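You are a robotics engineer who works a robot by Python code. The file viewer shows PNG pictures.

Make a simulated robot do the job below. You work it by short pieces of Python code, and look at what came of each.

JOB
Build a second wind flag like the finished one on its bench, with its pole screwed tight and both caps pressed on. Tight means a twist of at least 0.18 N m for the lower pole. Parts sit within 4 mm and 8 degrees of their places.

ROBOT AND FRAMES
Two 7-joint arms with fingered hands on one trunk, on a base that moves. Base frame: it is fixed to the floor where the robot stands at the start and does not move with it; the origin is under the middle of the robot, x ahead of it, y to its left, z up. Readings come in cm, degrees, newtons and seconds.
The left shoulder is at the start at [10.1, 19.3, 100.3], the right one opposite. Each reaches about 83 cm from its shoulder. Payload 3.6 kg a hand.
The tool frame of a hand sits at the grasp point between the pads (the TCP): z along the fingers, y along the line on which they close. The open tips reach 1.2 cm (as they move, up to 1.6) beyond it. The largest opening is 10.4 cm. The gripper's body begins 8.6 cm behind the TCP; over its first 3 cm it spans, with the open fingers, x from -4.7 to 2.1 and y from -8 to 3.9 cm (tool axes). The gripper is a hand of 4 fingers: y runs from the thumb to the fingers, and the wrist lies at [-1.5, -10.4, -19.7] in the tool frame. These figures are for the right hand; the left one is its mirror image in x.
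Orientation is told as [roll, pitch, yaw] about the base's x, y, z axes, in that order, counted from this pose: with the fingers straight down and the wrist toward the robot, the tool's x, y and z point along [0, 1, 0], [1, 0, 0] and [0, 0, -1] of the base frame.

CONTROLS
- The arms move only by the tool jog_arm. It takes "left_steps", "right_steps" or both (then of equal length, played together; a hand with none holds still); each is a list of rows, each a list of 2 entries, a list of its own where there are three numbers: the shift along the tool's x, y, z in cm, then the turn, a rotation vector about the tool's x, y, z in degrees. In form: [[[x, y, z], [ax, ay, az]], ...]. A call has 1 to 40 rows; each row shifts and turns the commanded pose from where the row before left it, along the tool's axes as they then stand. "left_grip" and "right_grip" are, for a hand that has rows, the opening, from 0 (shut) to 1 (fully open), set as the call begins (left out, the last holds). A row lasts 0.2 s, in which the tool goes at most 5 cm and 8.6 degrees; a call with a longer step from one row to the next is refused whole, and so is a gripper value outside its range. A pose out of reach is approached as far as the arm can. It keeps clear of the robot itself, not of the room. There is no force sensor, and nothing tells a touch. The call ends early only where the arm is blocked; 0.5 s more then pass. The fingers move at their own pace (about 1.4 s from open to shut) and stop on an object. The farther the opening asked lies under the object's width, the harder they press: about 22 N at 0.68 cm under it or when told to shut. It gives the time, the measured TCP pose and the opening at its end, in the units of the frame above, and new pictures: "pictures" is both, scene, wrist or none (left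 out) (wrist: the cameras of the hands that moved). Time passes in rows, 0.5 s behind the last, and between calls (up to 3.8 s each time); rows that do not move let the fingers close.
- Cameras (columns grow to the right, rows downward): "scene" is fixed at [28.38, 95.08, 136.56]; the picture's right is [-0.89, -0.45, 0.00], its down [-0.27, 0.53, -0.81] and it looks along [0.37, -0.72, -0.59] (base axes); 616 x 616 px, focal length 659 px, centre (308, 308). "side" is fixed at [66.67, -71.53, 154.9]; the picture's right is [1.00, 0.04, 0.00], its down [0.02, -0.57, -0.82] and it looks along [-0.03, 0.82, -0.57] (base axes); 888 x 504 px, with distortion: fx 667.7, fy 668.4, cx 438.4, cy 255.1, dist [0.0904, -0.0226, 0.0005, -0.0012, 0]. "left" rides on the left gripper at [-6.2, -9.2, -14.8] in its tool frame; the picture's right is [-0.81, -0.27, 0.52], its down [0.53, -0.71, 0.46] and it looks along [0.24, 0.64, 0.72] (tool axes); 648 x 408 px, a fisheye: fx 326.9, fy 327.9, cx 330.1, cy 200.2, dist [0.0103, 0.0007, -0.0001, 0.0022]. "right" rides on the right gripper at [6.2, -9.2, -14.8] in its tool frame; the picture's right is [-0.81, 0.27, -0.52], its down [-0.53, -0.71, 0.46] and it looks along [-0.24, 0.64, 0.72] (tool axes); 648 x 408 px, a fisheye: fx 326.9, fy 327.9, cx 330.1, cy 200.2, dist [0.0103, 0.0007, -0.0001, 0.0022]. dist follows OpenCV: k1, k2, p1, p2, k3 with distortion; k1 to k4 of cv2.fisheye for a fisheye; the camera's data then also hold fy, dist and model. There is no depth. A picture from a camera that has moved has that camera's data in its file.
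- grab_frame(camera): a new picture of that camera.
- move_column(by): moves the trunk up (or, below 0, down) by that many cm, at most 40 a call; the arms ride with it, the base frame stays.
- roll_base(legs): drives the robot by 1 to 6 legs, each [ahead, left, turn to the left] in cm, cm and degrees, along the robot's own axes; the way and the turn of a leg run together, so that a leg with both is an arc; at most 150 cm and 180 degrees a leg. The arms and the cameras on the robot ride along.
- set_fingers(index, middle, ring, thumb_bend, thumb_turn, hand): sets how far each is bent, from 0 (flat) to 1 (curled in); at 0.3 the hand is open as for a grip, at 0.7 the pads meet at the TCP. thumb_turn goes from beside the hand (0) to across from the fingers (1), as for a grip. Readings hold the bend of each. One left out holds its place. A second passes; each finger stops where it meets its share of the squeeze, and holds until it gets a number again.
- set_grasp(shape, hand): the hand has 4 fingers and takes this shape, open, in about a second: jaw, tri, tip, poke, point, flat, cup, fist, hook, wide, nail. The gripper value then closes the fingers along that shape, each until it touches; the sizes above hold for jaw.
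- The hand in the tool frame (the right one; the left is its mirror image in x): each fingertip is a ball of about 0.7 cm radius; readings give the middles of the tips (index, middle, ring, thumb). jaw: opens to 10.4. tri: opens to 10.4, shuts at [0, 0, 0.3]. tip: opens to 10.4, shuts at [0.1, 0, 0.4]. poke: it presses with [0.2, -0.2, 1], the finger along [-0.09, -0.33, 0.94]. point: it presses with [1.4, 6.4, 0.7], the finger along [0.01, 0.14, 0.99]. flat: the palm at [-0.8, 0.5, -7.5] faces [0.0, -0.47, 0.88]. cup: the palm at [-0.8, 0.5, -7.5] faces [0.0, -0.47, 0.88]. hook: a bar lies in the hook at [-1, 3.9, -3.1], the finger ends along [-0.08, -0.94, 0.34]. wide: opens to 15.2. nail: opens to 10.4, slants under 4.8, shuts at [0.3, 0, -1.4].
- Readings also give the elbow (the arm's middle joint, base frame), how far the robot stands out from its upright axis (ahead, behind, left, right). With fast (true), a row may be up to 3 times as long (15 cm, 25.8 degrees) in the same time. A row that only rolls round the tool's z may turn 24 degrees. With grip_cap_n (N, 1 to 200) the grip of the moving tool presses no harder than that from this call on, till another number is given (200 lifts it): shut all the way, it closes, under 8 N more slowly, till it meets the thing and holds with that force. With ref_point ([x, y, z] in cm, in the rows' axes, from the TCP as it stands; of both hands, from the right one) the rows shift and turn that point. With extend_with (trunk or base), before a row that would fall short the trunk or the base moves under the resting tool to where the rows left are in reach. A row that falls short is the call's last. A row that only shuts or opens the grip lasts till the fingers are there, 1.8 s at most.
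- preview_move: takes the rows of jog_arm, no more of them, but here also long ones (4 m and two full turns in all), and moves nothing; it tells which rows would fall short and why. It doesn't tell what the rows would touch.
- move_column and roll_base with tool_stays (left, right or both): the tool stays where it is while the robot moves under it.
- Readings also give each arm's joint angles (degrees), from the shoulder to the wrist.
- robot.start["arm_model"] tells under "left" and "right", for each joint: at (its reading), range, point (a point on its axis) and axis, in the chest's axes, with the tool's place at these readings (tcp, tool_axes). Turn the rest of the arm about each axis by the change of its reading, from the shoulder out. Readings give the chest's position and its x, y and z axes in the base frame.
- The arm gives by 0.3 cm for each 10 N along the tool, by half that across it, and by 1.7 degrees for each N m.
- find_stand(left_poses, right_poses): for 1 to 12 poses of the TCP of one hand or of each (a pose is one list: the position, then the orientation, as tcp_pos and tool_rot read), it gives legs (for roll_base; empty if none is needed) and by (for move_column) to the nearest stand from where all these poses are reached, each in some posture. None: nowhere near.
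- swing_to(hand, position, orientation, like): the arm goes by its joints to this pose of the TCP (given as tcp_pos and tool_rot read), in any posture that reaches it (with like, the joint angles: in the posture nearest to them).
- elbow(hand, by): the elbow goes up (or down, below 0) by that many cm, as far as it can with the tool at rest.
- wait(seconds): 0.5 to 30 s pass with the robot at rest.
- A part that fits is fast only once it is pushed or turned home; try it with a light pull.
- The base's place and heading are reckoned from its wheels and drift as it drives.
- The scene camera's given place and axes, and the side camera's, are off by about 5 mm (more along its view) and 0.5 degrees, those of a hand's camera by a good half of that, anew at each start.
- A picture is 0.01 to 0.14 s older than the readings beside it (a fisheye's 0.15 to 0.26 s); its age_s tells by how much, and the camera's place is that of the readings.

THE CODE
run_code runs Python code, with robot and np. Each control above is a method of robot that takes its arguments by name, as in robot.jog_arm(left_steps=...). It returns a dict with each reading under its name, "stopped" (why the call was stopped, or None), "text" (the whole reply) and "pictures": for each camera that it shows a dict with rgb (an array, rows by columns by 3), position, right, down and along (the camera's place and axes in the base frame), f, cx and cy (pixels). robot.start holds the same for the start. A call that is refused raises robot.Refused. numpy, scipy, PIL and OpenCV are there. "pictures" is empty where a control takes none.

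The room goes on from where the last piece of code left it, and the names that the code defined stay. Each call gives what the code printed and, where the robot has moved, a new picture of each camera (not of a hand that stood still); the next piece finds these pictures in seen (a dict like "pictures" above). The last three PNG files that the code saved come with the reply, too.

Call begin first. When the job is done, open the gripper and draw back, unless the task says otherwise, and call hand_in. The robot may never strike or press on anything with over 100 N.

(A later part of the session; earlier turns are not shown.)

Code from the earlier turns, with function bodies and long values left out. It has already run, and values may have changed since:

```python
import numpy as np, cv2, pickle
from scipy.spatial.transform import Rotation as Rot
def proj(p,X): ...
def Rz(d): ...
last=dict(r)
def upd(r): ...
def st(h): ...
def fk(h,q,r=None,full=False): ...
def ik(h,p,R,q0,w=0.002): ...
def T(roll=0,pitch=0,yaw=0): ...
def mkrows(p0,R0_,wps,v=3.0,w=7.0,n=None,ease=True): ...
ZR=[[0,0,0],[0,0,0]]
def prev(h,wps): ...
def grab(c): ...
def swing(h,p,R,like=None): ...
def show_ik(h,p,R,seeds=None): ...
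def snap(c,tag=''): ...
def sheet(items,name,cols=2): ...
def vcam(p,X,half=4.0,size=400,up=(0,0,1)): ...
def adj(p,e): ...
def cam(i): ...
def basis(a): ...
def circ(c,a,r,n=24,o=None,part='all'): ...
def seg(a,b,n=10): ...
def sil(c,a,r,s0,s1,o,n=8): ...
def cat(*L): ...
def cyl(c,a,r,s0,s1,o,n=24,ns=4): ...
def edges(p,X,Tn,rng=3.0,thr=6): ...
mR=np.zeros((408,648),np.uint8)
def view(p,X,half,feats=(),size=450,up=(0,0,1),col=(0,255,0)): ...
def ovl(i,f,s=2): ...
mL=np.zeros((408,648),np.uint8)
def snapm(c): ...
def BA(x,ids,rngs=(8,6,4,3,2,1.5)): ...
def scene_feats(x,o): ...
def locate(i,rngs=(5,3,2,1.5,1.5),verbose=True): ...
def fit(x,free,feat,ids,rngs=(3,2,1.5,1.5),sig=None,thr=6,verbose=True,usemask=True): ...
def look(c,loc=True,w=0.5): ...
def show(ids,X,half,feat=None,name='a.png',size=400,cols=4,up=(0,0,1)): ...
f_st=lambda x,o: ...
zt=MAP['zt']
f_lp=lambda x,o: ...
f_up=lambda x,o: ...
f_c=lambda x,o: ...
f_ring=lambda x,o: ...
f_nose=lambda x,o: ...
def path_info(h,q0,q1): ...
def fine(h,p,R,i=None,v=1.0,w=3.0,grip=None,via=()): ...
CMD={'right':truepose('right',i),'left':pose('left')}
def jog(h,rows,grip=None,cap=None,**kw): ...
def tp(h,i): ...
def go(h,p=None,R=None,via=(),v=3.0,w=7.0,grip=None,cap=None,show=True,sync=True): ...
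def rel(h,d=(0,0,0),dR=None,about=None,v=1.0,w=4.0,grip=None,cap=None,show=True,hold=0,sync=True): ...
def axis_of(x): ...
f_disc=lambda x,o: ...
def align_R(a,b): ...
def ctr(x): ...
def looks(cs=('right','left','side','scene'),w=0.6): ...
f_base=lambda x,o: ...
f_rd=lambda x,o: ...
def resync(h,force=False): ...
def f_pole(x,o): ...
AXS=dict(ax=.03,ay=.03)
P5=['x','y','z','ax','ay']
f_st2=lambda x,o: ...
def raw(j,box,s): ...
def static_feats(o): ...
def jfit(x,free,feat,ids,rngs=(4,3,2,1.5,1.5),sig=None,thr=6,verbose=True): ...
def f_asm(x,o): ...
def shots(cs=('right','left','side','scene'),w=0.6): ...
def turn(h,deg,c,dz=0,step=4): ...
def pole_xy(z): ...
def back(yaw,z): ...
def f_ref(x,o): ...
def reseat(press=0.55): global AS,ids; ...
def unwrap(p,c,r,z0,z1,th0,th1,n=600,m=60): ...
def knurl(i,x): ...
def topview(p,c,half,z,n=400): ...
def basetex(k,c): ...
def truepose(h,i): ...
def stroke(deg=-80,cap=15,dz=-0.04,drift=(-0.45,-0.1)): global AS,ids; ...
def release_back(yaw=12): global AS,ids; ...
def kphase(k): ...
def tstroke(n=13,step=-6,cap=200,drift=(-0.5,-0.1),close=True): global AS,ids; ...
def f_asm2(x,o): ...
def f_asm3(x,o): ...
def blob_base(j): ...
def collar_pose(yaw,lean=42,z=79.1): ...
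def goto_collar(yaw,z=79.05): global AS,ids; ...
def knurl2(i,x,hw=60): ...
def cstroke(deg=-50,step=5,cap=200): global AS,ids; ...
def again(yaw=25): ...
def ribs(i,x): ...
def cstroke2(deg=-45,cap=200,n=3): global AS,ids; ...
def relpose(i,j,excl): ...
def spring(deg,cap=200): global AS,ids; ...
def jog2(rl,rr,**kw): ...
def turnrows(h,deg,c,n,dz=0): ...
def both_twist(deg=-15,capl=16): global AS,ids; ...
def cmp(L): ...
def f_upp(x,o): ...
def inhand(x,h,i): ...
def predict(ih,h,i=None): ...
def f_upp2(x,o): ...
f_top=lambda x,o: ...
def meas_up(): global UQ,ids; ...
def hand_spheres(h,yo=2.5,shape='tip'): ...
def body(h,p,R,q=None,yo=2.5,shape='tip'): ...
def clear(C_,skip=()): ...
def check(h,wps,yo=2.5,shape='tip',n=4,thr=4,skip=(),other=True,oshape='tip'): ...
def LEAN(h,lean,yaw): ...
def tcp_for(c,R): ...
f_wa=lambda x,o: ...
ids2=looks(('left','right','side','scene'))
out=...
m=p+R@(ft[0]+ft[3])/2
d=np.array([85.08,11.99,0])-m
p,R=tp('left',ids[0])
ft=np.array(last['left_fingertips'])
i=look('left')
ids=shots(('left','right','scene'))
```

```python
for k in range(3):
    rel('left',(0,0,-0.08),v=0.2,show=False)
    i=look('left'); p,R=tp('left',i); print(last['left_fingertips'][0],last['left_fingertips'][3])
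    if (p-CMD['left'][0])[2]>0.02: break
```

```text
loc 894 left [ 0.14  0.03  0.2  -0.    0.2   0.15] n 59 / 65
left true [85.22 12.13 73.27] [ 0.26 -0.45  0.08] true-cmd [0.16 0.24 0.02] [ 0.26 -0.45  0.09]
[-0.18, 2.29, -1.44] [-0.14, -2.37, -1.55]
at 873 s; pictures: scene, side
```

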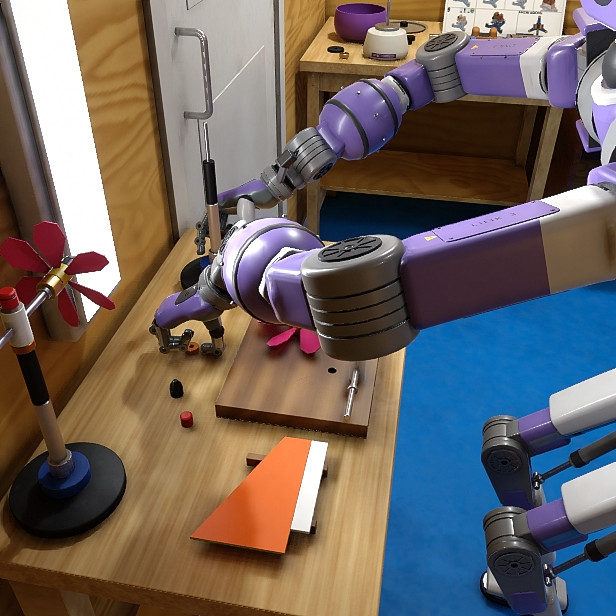

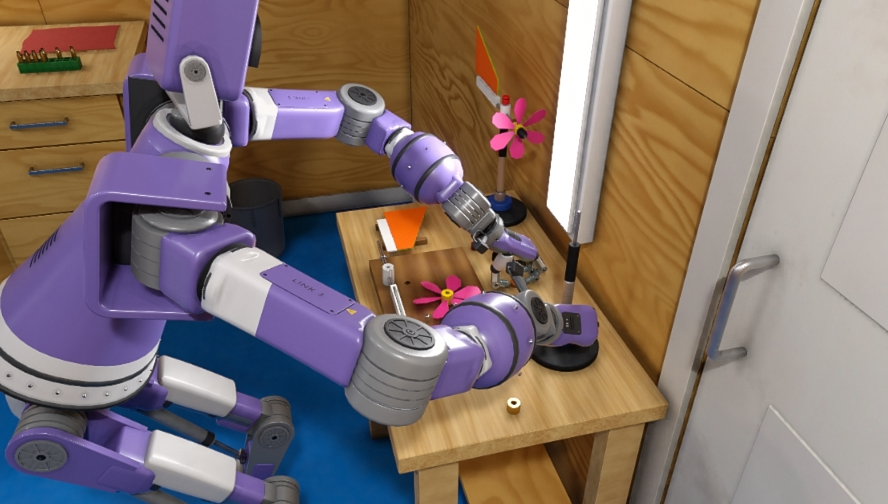

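```python
jog('left',[ZR],grip=0.0,cap=5); jog('left',[ZR]*6); print(last['left_gripper_width'],last['left_fingertips'])
ids=shots(('left','right','scene'))
rel('left',(0,0,1.1),v=0.4)
ids2=looks(('left','right','scene')); print(last['left_gripper_width'],last['left_fingertips'])
tp('left',ids2[0])
show(ids+ids2,np.array([85.08,12,75.2]),2.5,name='a.png',size=450,cols=3)
```

```text
1.71 [[-0.34, 1.51, -1.39], [0.89, -0.28, -5.67], [2.5, -0.52, -6.43], [-0.31, -1.63, -1.53]]
left p [85.11 12.36 74.36] rpy [ 0.4 -0.4  0.3] w 1.74 q [ 111.4   26.4 -103.6   83.5   42.6  -56.9   77.9] elb [ 58.7   35.52 104.17]
loc 898 left [0.19 0.   0.19 0.03 0.13 0.18] n 71 / 79
loc 899 right [ 0.17 -0.03  0.08 -0.02 -0.12  0.1 ] n 83 / 117
1.74 [[-0.34, 1.51, -1.39], [0.88, -0.3, -5.46], [2.47, -0.57, -6.17], [-0.17, -1.75, -1.46]]
left true [85.12 12.09 74.26] [ 0.37 -0.29  0.13] true-cmd [ 0.06  0.19 -0.09] [ 0.37 -0.29  0.13]
at 877 s; pictures: scene, left, side, a.png
```

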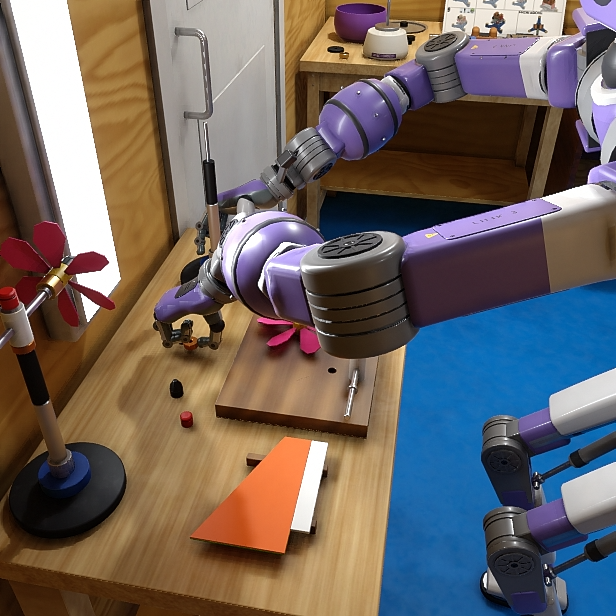

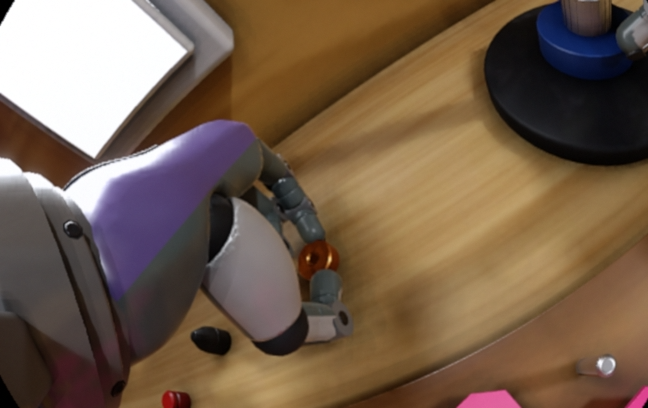

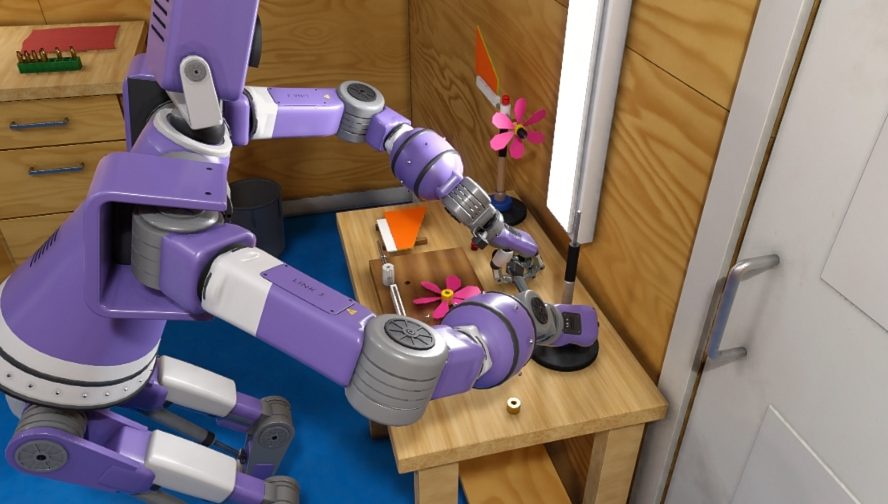

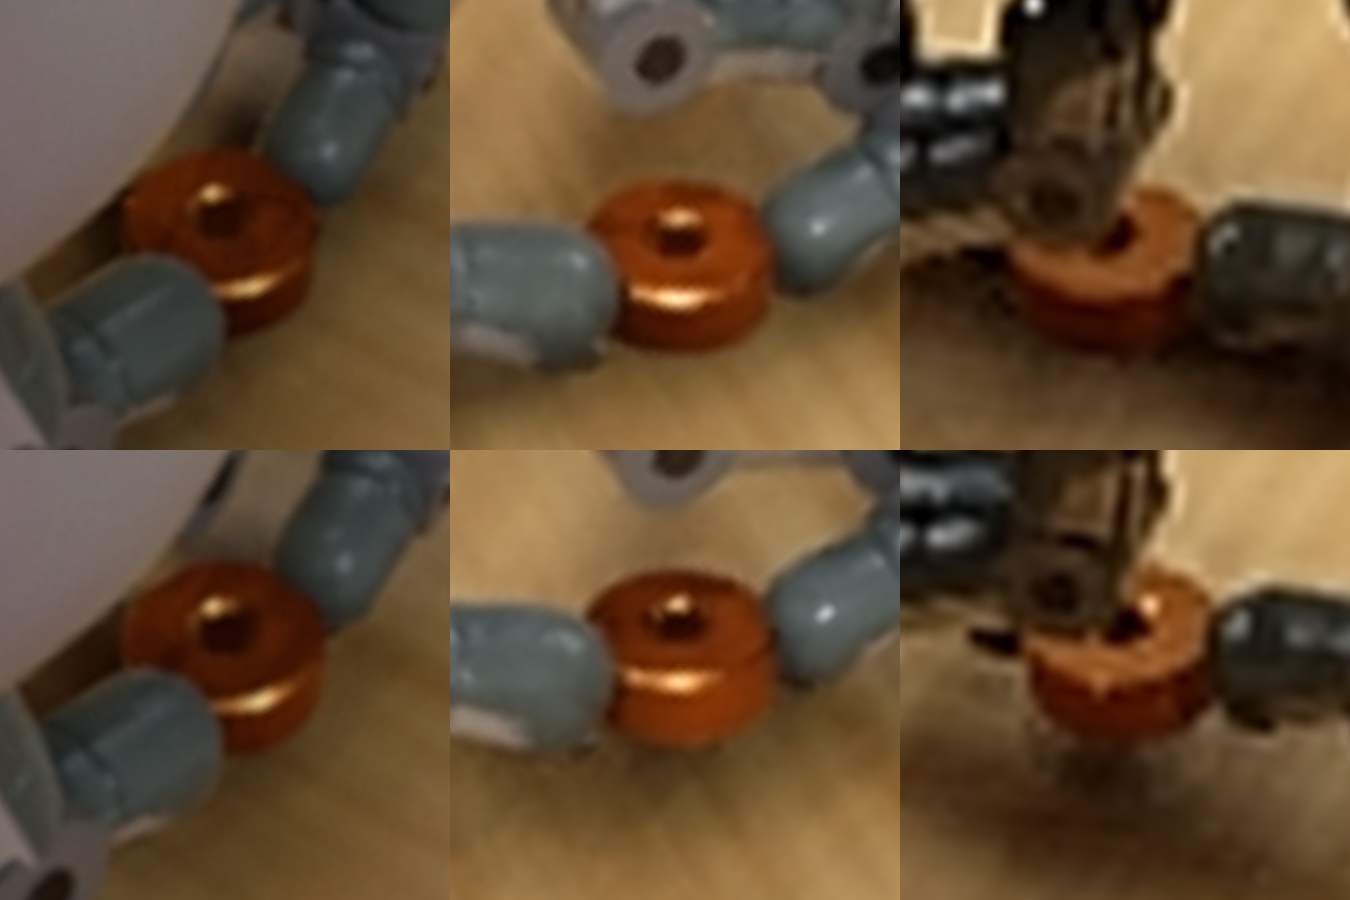

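```python
f_wa=lambda x,o:cat(cyl(ctr(x),axis_of(x),1.09,-.76,0,o,32,2),circ(ctr(x),axis_of(x),.33,14))
x=dict(x=85.1,y=11.95,z=75.9,ax=0,ay=0)
xw=fit(x,P5,f_wa,ids2,rngs=(4,3,2,1.5,1),sig={'ax':.2,'ay':.2})
IHW=inhand(xw,'left',ids2[0]); print(IHW)
show(ids2,ctr(xw),2.0,lambda o:f_wa(xw,o),name='a.png',size=450,cols=3)
REFI={'right':ids2[1],'left':ids2[0]}
def camat(h,p,R):
    i=REFI[h]; c=dict(cam(i)); p0,R0=truepose(h,i); M=R@R0.T
    c['position']=np.array(p,float)+M@(np.array(c['position'])-p0)
    for k in ('right','down','along'): c[k]=M@np.array(c[k])
    return c
def sees(h,p,R,Xs):
    c=camat(h,p,R); uv=np.atleast_2d(proj(c,np.atleast_2d(np.array(Xs,float)))); m={'right':mR,'left':mL}[h]
    print('cam',c['position'].round(1),[(int(u),int(v),'OUT' if not(0<u<648 and 0<v<408) else ('masked' if m[int(v),int(u)] else 'ok'),round(float(np.linalg.norm(np.array(X)-c['position'])),1)) for (u,v),X in zip(uv,np.atleast_2d(Xs))])
PT=[(86.63,-7.13,102),(86.63,-7.13,96),(86.63,-7.13,105),(86.63,-7.13,78)]
for p,R in [((87,-12,90),T(roll=42)),((87,-13,88),T(roll=55)),((87,-14,90),T(roll=60)),((87,-14,92),T(roll=70,yaw=-5)),((88,-15,95),T(roll=75,yaw=0))]:
    sees('right',p,R,PT); show_ik('right',p,R,[last['right_joint angles']])
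```

```text
{'x': 85.09, 'y': 12.006, 'z': 75.883, 'ax': 0.03, 'ay': 0.006} sd [0.01, 0.008, 0.011, 0.016, 0.013] med 0.26 n 128 / 154
(array([-0.07, -0.02, -1.63]), array([ 0.01,  0.04, -1.  ]))
cam [ 77.6 -17.3 105.3] [(163, 71, 'ok', 14.0), (214, 181, 'ok', 16.5), (137, 3, 'ok', 13.6), (297, 328, 'ok', 30.5)]
right [104.  54. -75.  84.  96. -38.  35.] err 0.00 elb [ 49.98 -37.75 104.58]
cam [ 77.6 -21.6 101.7] [(106, 77, 'ok', 17.1), (173, 171, 'ok', 18.0), (75, 27, 'ok', 17.4), (309, 327, 'masked', 29.2)]
right [ 85.  50. -52.  77. 107. -40.  19.] err 0.00 elb [ 48.4  -36.72  98.45]
cam [ 77.6 -23.8 102.9] [(118, 129, 'ok', 19.0), (184, 207, 'ok', 20.2), (85, 87, 'ok', 19.0), (321, 339, 'masked', 31.3)]
right [ 133.   50. -131.   75.   23.   28.  141.] err 0.00 elb [ 51.58 -36.95 112.26]
cam [ 76.6 -25.  103.1] [(137, 186, 'ok', 20.5), (207, 249, 'ok', 21.7), (102, 151, 'ok', 20.6), (357, 358, 'masked', 32.4)]
right [ 126.   55. -121.   79.   29.   26.  138.] err 0.00 elb [ 49.8  -38.6  110.12]
cam [ 78.6 -27.8 105. ] [(168, 235, 'ok', 22.4), (235, 286, 'ok', 23.9), (133, 206, 'ok', 22.2), (378, 374, 'ok', 34.9)]
right [ 126.   52. -120.   68.   24.   39.  146.] err 0.00 elb [ 51.12 -37.46 110.05]
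at 877 s; pictures: a.png
```

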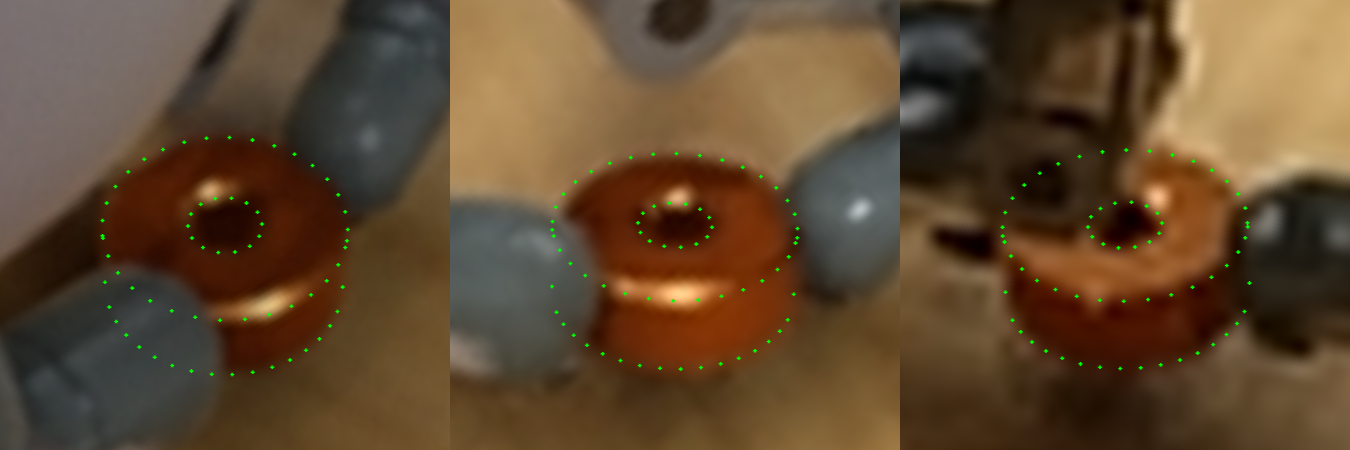

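```python
jog('right',[ZR],grip=0.6)
Rr=CMD['right'][1]
check('right',[((86.0,-12.5,82),Rr),((87,-12.5,90),T(roll=42))],yo=3.8,skip=('base',))
rel('right',(-0.7,-4.5,2.0),v=0.8)
go('right',(87,-12.5,90),T(roll=42),v=2)
check('left',[((83,10,90),T()),((84,3,104),T()),((86.6,-7.2,103),T())],yo=2)
```

```text
[ 86.  -12.5  82. ] q [ 118.   54. -110.   91.   54.  -15.   94.] err 0.01 {'pole': (2.0, 11)}
[ 87.  -12.5  90. ] q [120.  54. -98.  83. 111. -28.  30.] err 0.07 {}
right p [ 85.8  -11.69  81.25] rpy [ 41.9  -0.1 -13.1] w 6.17 q [ 114.2   54.  -106.5   91.9   50.3  -16.8   95.3] elb [ 50.03 -38.15 106.5 ]
right p [ 86.94 -12.3   90.05] rpy [41.9 -0.2  0. ] w 6.19 q [ 124.7   54.1 -104.6   84.2  114.8  -26.    28.6] elb [ 50.64 -38.25 110.05]
[83. 10. 90.] q [127.  29. -96.  97.  58. -73.  74.] err 0.00 {'table': (3.0, 0)}
[ 84.   3. 104.] q [139.  15. -88.  80.  71. -83.  66.] err 0.00 {}
[ 86.6  -7.2 103. ] q [138.  -7. -89.  53.  70. -80.  61.] err 0.01 {'pole': (0.4, 0)}
at 881 s; pictures: scene, right, side
```

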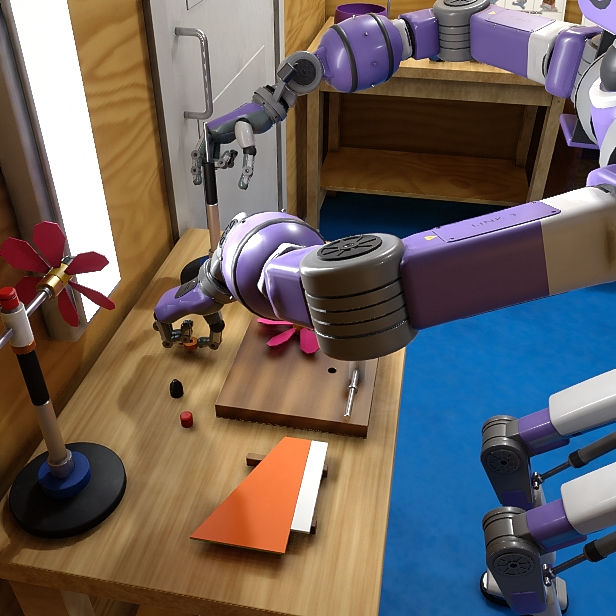

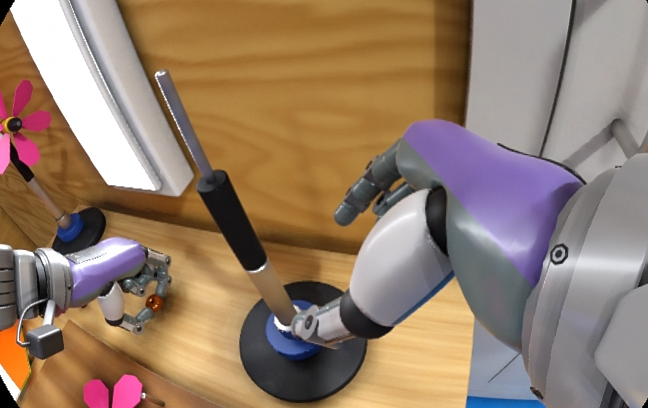

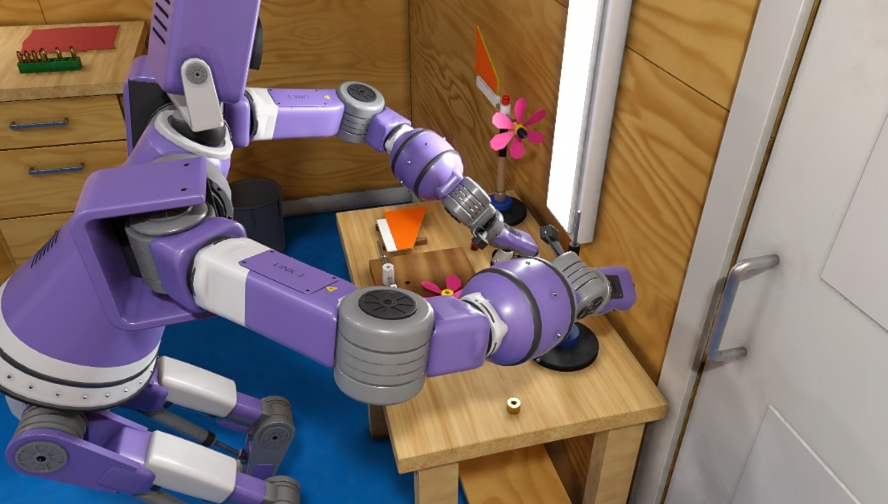

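```python
ids=looks(('right','side','scene')); print(last['left_gripper_width'])
def f_pin(x,o,lo=-5.5):
    a=axis_of(x); b=ctr(x)
    return cat(sil(b,a,x.get('r',.3),lo,-.4,o,10),circ(b,a,x.get('r',.3)-.03,10,o,'far'))
def f_pin2(x,o):
    a=axis_of(x); b=ctr(x)
    return cat(f_pin(x,o),sil(b,a,.875,-12.5,-6.4,o,8),circ(b-a*x['L'],a,.875,16))
PIN=jfit(dict(x=86.63,y=-7.13,z=101.9,ax=0,ay=0,r=.3,L=5.96),P5+['r','L'],f_pin2,ids,sig=AXS)
show(ids,ctr(PIN)-[0,0,.7],1.5,lambda o:f_pin2(PIN,o),name='a.png',size=450,cols=3)
go('left',(84,3,104),T(),via=[((83,10,90),None)],v=1.5)
print(last['left_gripper_width'])
```

```text
loc 901 right [ 0.13  0.   -0.05 -0.   -0.1   0.23] n 141 / 193
1.71
{'x': 86.592, 'y': -7.26, 'z': 101.842, 'ax': -0.006, 'ay': -0.01, 'r': 0.303, 'L': 5.965} sd 0.035 med 0.25 n 706 / 945
left p [ 84.05   3.25 103.79] rpy [ 0.3 -0.3  0.4] w 1.72 q [138.6  15.2 -88.8  80.7  70.2 -82.9  66.6] elb [ 59.55  29.24 118.72]
1.72
at 887 s; pictures: scene, left, side, a.png
```

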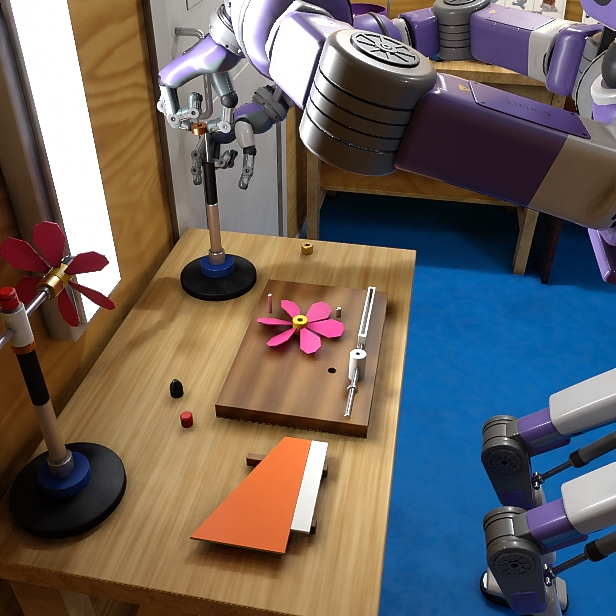

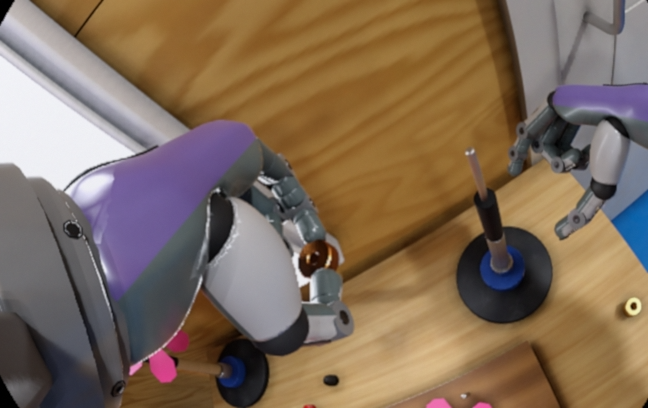

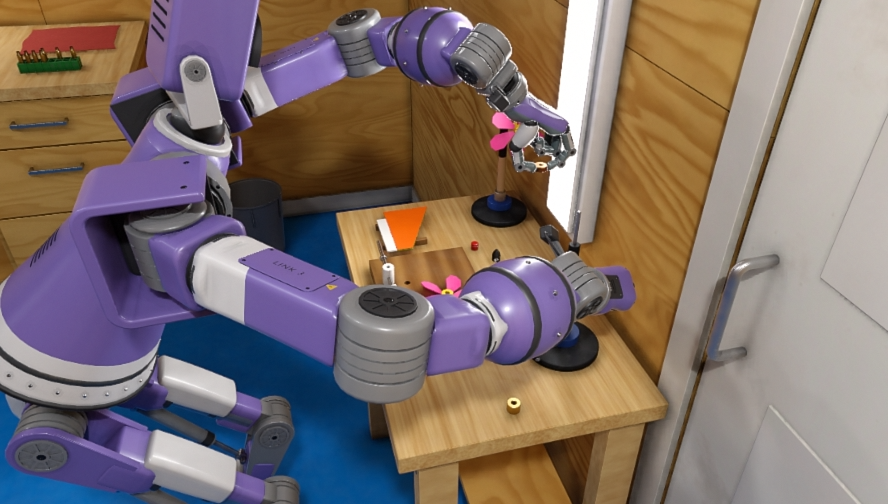

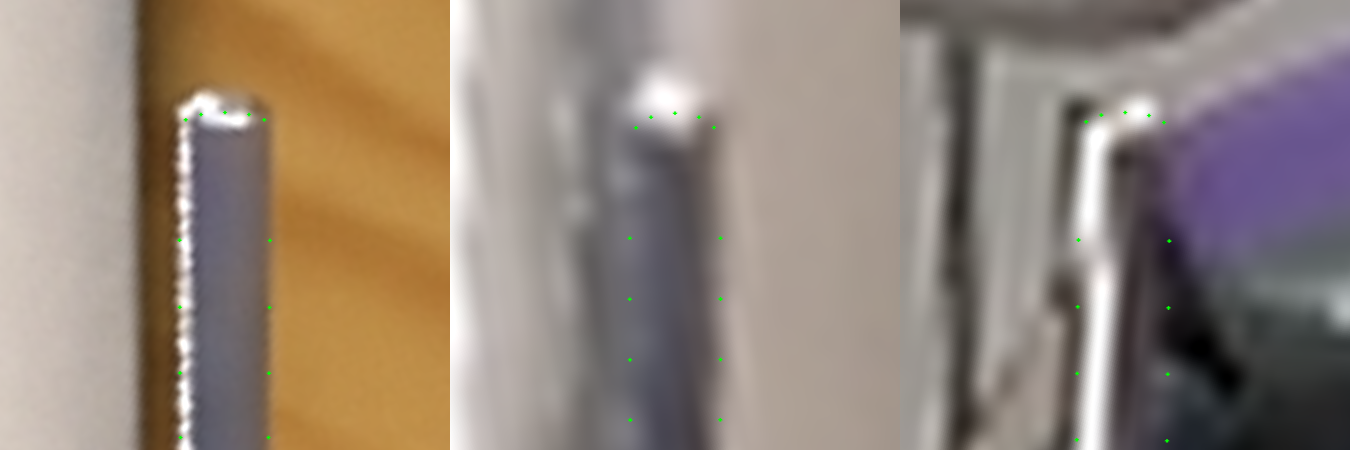

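```python
PIN['z']=101.93
go('left',(86.55,-7.39,101.85),T(),via=[((86.55,-7.39,104),None)],v=1.0)
ids=looks(); tp('left',ids[1])
xw=predict(IHW,'left',ids[1]); print(xw)
def f_both(x,o): return cat(f_wa(x,o),f_pin2(dict(PIN,x=x['px'],y=x['py']),o))
xw=jfit(dict(xw,px=PIN['x'],py=PIN['y']),P5+['px','py'],f_both,ids,sig={'ax':.1,'ay':.1,'px':.05,'py':.05})
show(ids,ctr(xw)-[0,0,.7],2.0,lambda o:f_both(xw,o),name='a.png',size=420,cols=4)
show(ids,ctr(xw)-[0,0,.7],2.0,None,name='b.png',size=420,cols=4)
print('bottom',ctr(xw)-axis_of(xw)*.76)
```

```text
left p [ 86.74  -7.1  101.6 ] rpy [ 0.4 -0.4  0.3] w 1.72 q [136.2  -6.5 -89.8  53.9  68.7 -79.1  62.5] elb [ 59.76  17.83 117.37]
loc 904 right [ 0.19 -0.01 -0.01 -0.04 -0.14  0.3 ] n 196 / 215
loc 905 left [ 0.16  0.09  0.15 -0.01  0.07  0.04] n 107 / 140
left true [ 86.58  -7.39 101.48] [ 0.37 -0.26  0.26] true-cmd [ 0.03 -0.   -0.37] [ 0.37 -0.26  0.26]
{'x': np.float64(86.54534982357285), 'y': np.float64(-7.4691417965328615), 'z': np.float64(103.10143296979473), 'ax': np.float64(0.03064914731011077), 'ay': np.float64(0.005791117011071585)}
{'x': 86.481, 'y': -7.551, 'z': 103.273, 'ax': 0.005, 'ay': 0.034, 'px': 86.577, 'py': -7.237} sd 0.018 med 0.24 n 1207 / 1442
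bottom [ 86.48  -7.58 102.51]
at 891 s; pictures: scene, left, side, a.png, b.png
```

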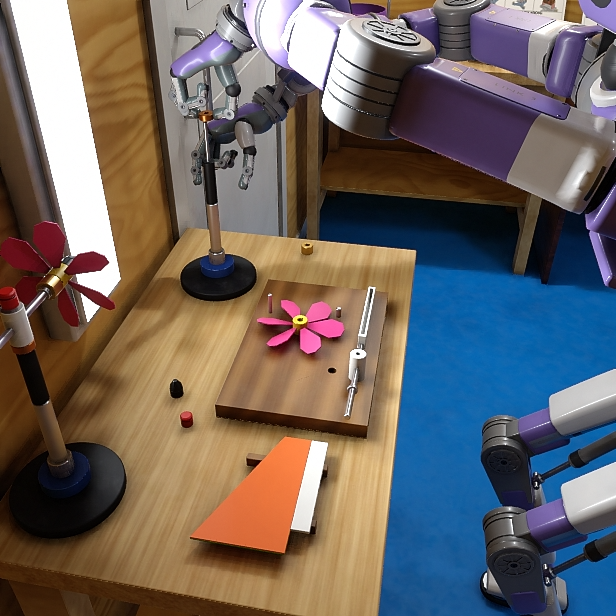

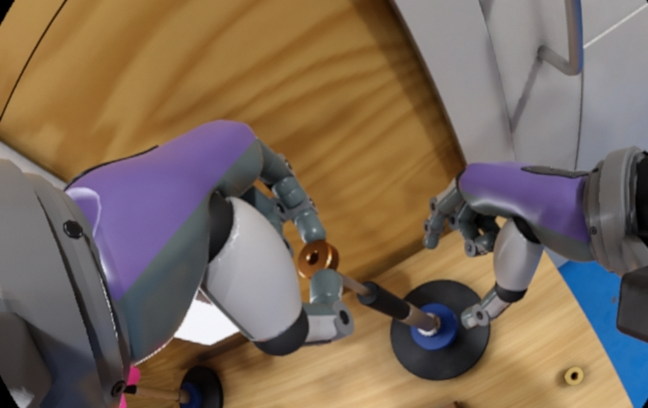

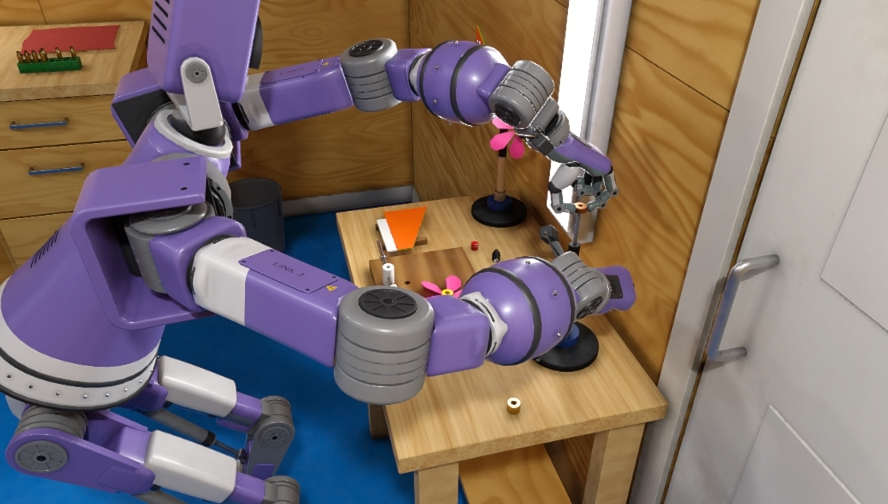

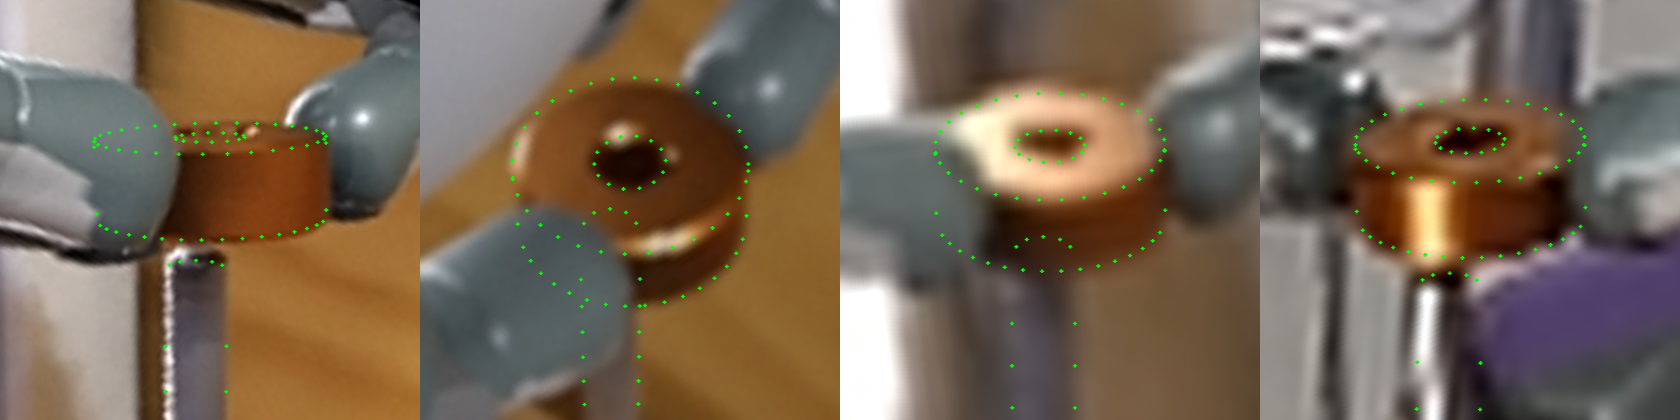

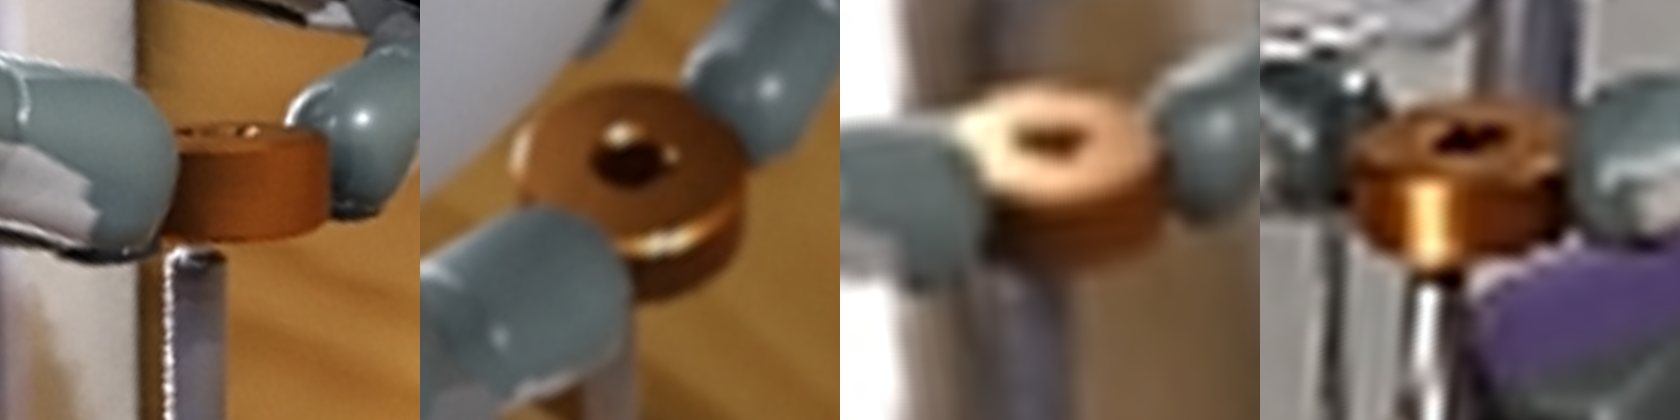

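```python
f_wa=lambda x,o:cat(cyl(ctr(x),axis_of(x),1.09,-.79,0,o,32,2),circ(ctr(x),axis_of(x),.35,14))
b=ctr(xw)-axis_of(xw)*.79
d=np.array([xw['px'],xw['py'],102.25])-b; print(d)
rel('left',d,align_R(axis_of(xw),[0,0,1]),about=b,v=0.3,show=False)
ids=looks(); tp('left',ids[1])
xw=jfit(dict(xw,x=xw['px'],y=xw['py'],z=103.04,ax=0,ay=0),P5+['px','py'],f_both,ids,sig={'ax':.1,'ay':.1,'px':.05,'py':.05})
show(ids,ctr(xw)-[0,0,.7],2.0,lambda o:f_both(xw,o),name='a.png',size=420,cols=4)
print('bottom',ctr(xw)-axis_of(xw)*.79)
```

```text
[ 0.1   0.34 -0.23]
loc 908 right [ 0.18 -0.01 -0.02 -0.03 -0.15  0.29] n 193 / 212
loc 909 left [0.19 0.08 0.13 0.   0.21 0.04] n 104 / 140
left true [ 86.65  -7.03 101.3 ] [ 2.12 -0.4   0.24] true-cmd [-0.    0.   -0.32] [ 0.18 -0.09  0.25]
{'x': 86.599, 'y': -7.253, 'z': 103.04, 'ax': 0.014, 'ay': -0.014, 'px': 86.581, 'py': -7.24} sd 0.017 med 0.23 n 1202 / 1449
bottom [ 86.59  -7.24 102.25]
at 892 s; pictures: scene, left, side, a.png
```

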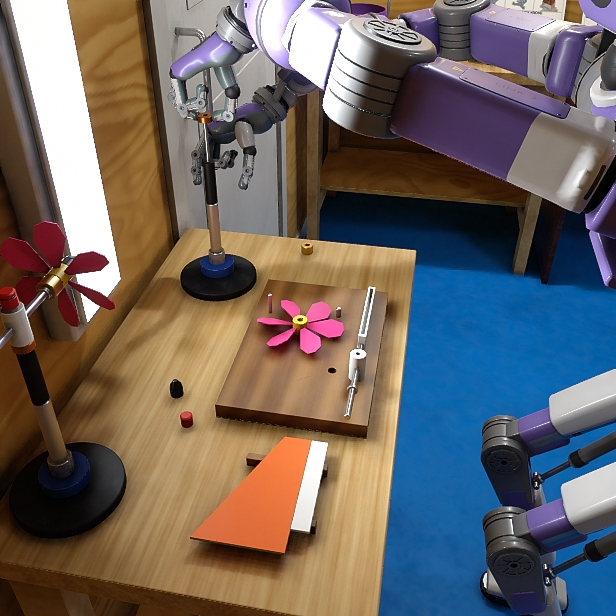

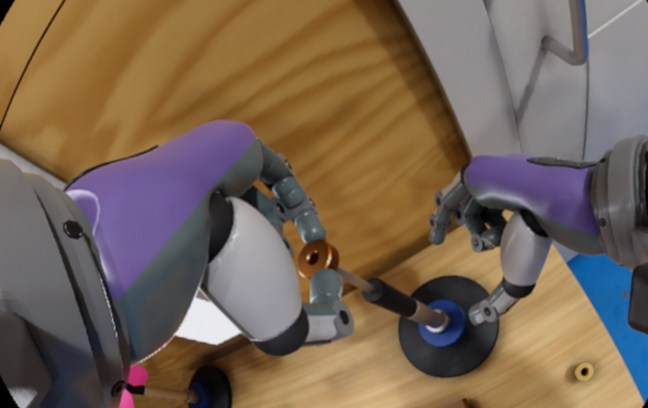

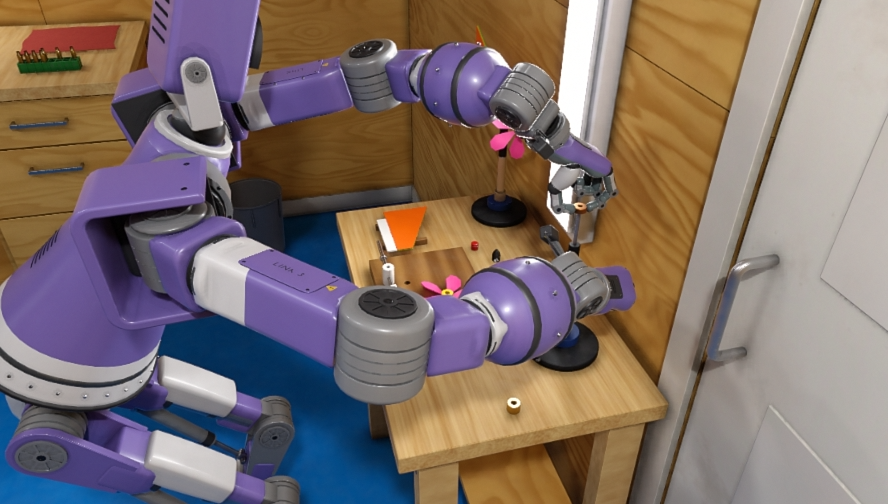

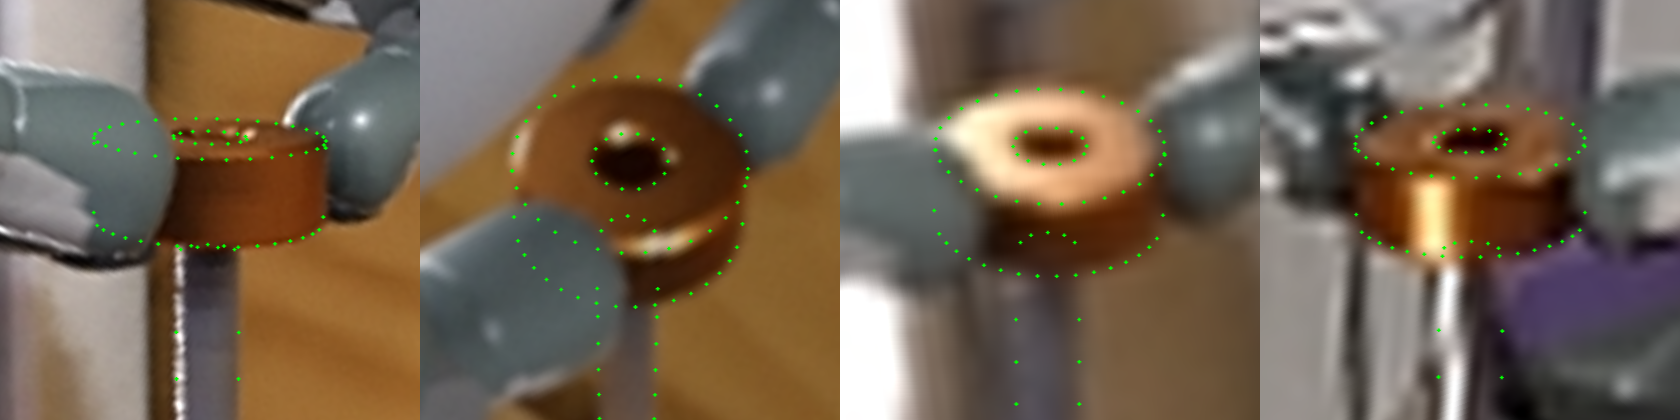

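```python
out=[]
for dz in (0.45,0.35,0.5):
    rel('left',(0,0,-dz),v=0.15,show=False)
    ii=shots(('right','left')); out.append(ii); print(last['left_gripper_width'])
    locate(ii[1],verbose=False); tp('left',ii[1])
show([o[0] for o in out]+[o[1] for o in out],np.array([86.58,-7.24,101.9]),2.2,None,name='a.png',size=420,cols=3)
```

```text
1.78
left true [ 86.62  -6.93 100.86] [ 2.15 -0.37  0.24] true-cmd [-0.03  0.1  -0.31] [ 0.21 -0.06  0.25]
1.78
left true [ 86.63  -6.91 100.53] [ 2.11 -0.42  0.23] true-cmd [-0.03  0.12 -0.3 ] [ 0.17 -0.1   0.24]
1.78
left true [ 86.69  -6.95 100.09] [ 2.18 -0.35  0.28] true-cmd [ 0.04  0.08 -0.24] [ 0.24 -0.04  0.28]
at 898 s; pictures: scene, left, side, a.png
```

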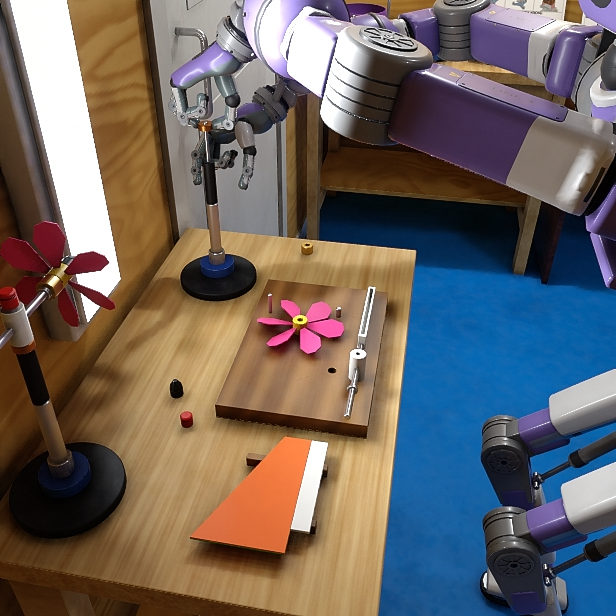

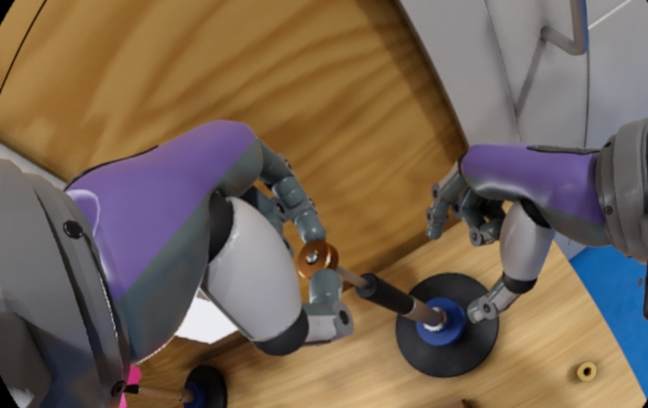

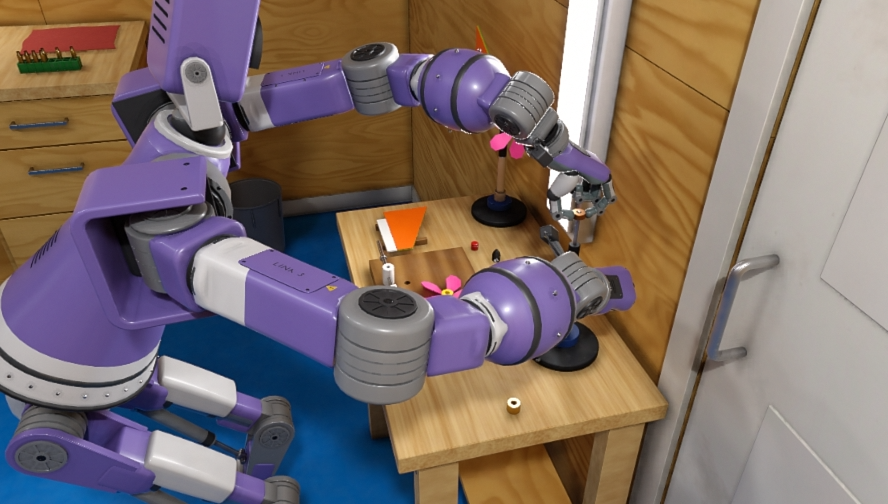

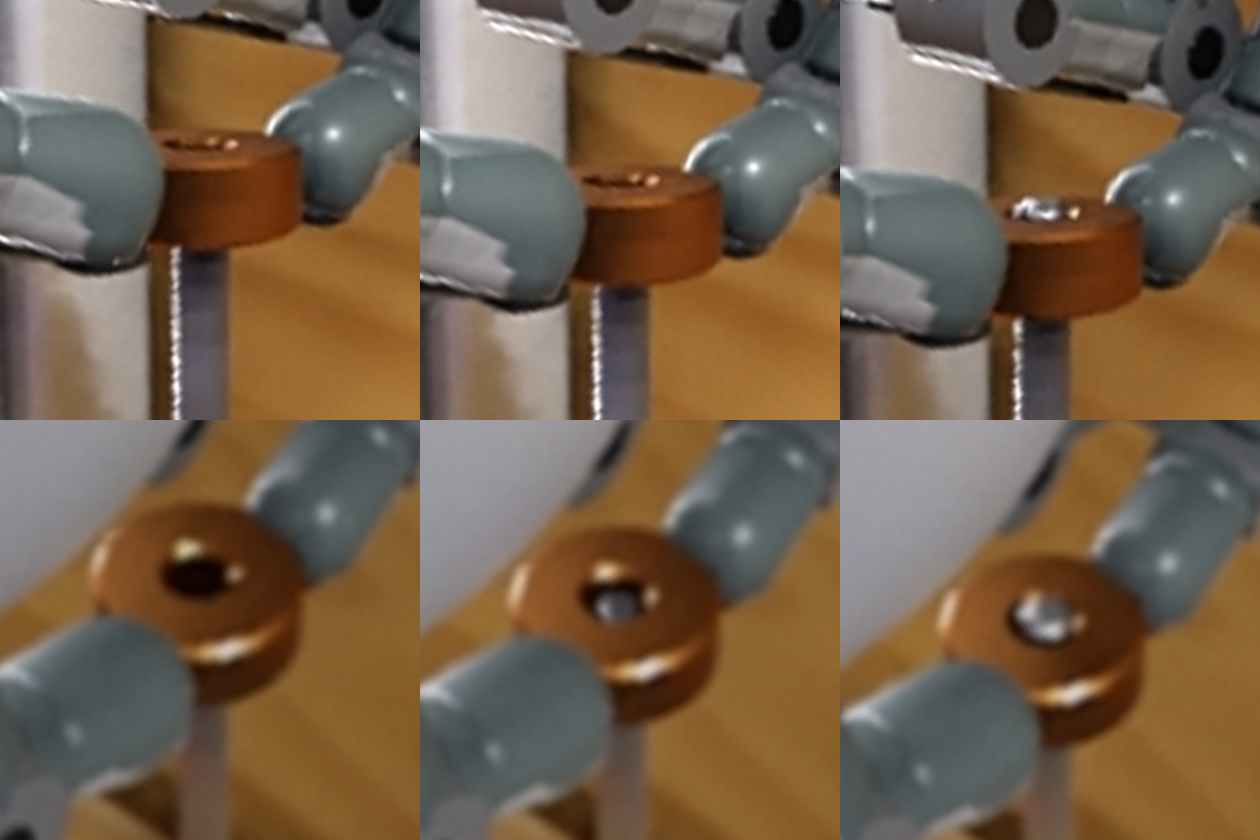

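```python
rel('left',(0,0,-0.5),v=0.2,show=False)
c=np.array([86.6,-7.24,101.02]); out=[]
Rx=lambda a:Rot.from_euler('x',a,degrees=True).as_matrix()
Ry=lambda a:Rot.from_euler('y',a,degrees=True).as_matrix()
Rz=lambda a:Rot.from_euler('z',a,degrees=True).as_matrix()
for a in (-10,-11):
    rel('left',(0,0,0),Rx(a),about=c,w=2,show=False)
    ii=shots(('right','left','side')); out.append(ii); print(last['left_gripper_width'])
    locate(ii[1],verbose=False); tp('left',ii[1])
show(out[0]+out[1],np.array([86.58,-7.24,101.6]),2.5,None,name='a.png',size=420,cols=3)
```

```text
1.77
left true [86.61 -7.09 99.61] [-7.63 -0.57  0.39] true-cmd [-0.04  0.15 -0.2 ] [ 0.43 -0.26  0.34]
1.67
left true [86.64 -7.25 99.62] [-18.74  -0.57   0.19] true-cmd [-0.02  0.22 -0.21] [ 0.32 -0.28  0.08]
at 903 s; pictures: scene, left, side, a.png
```

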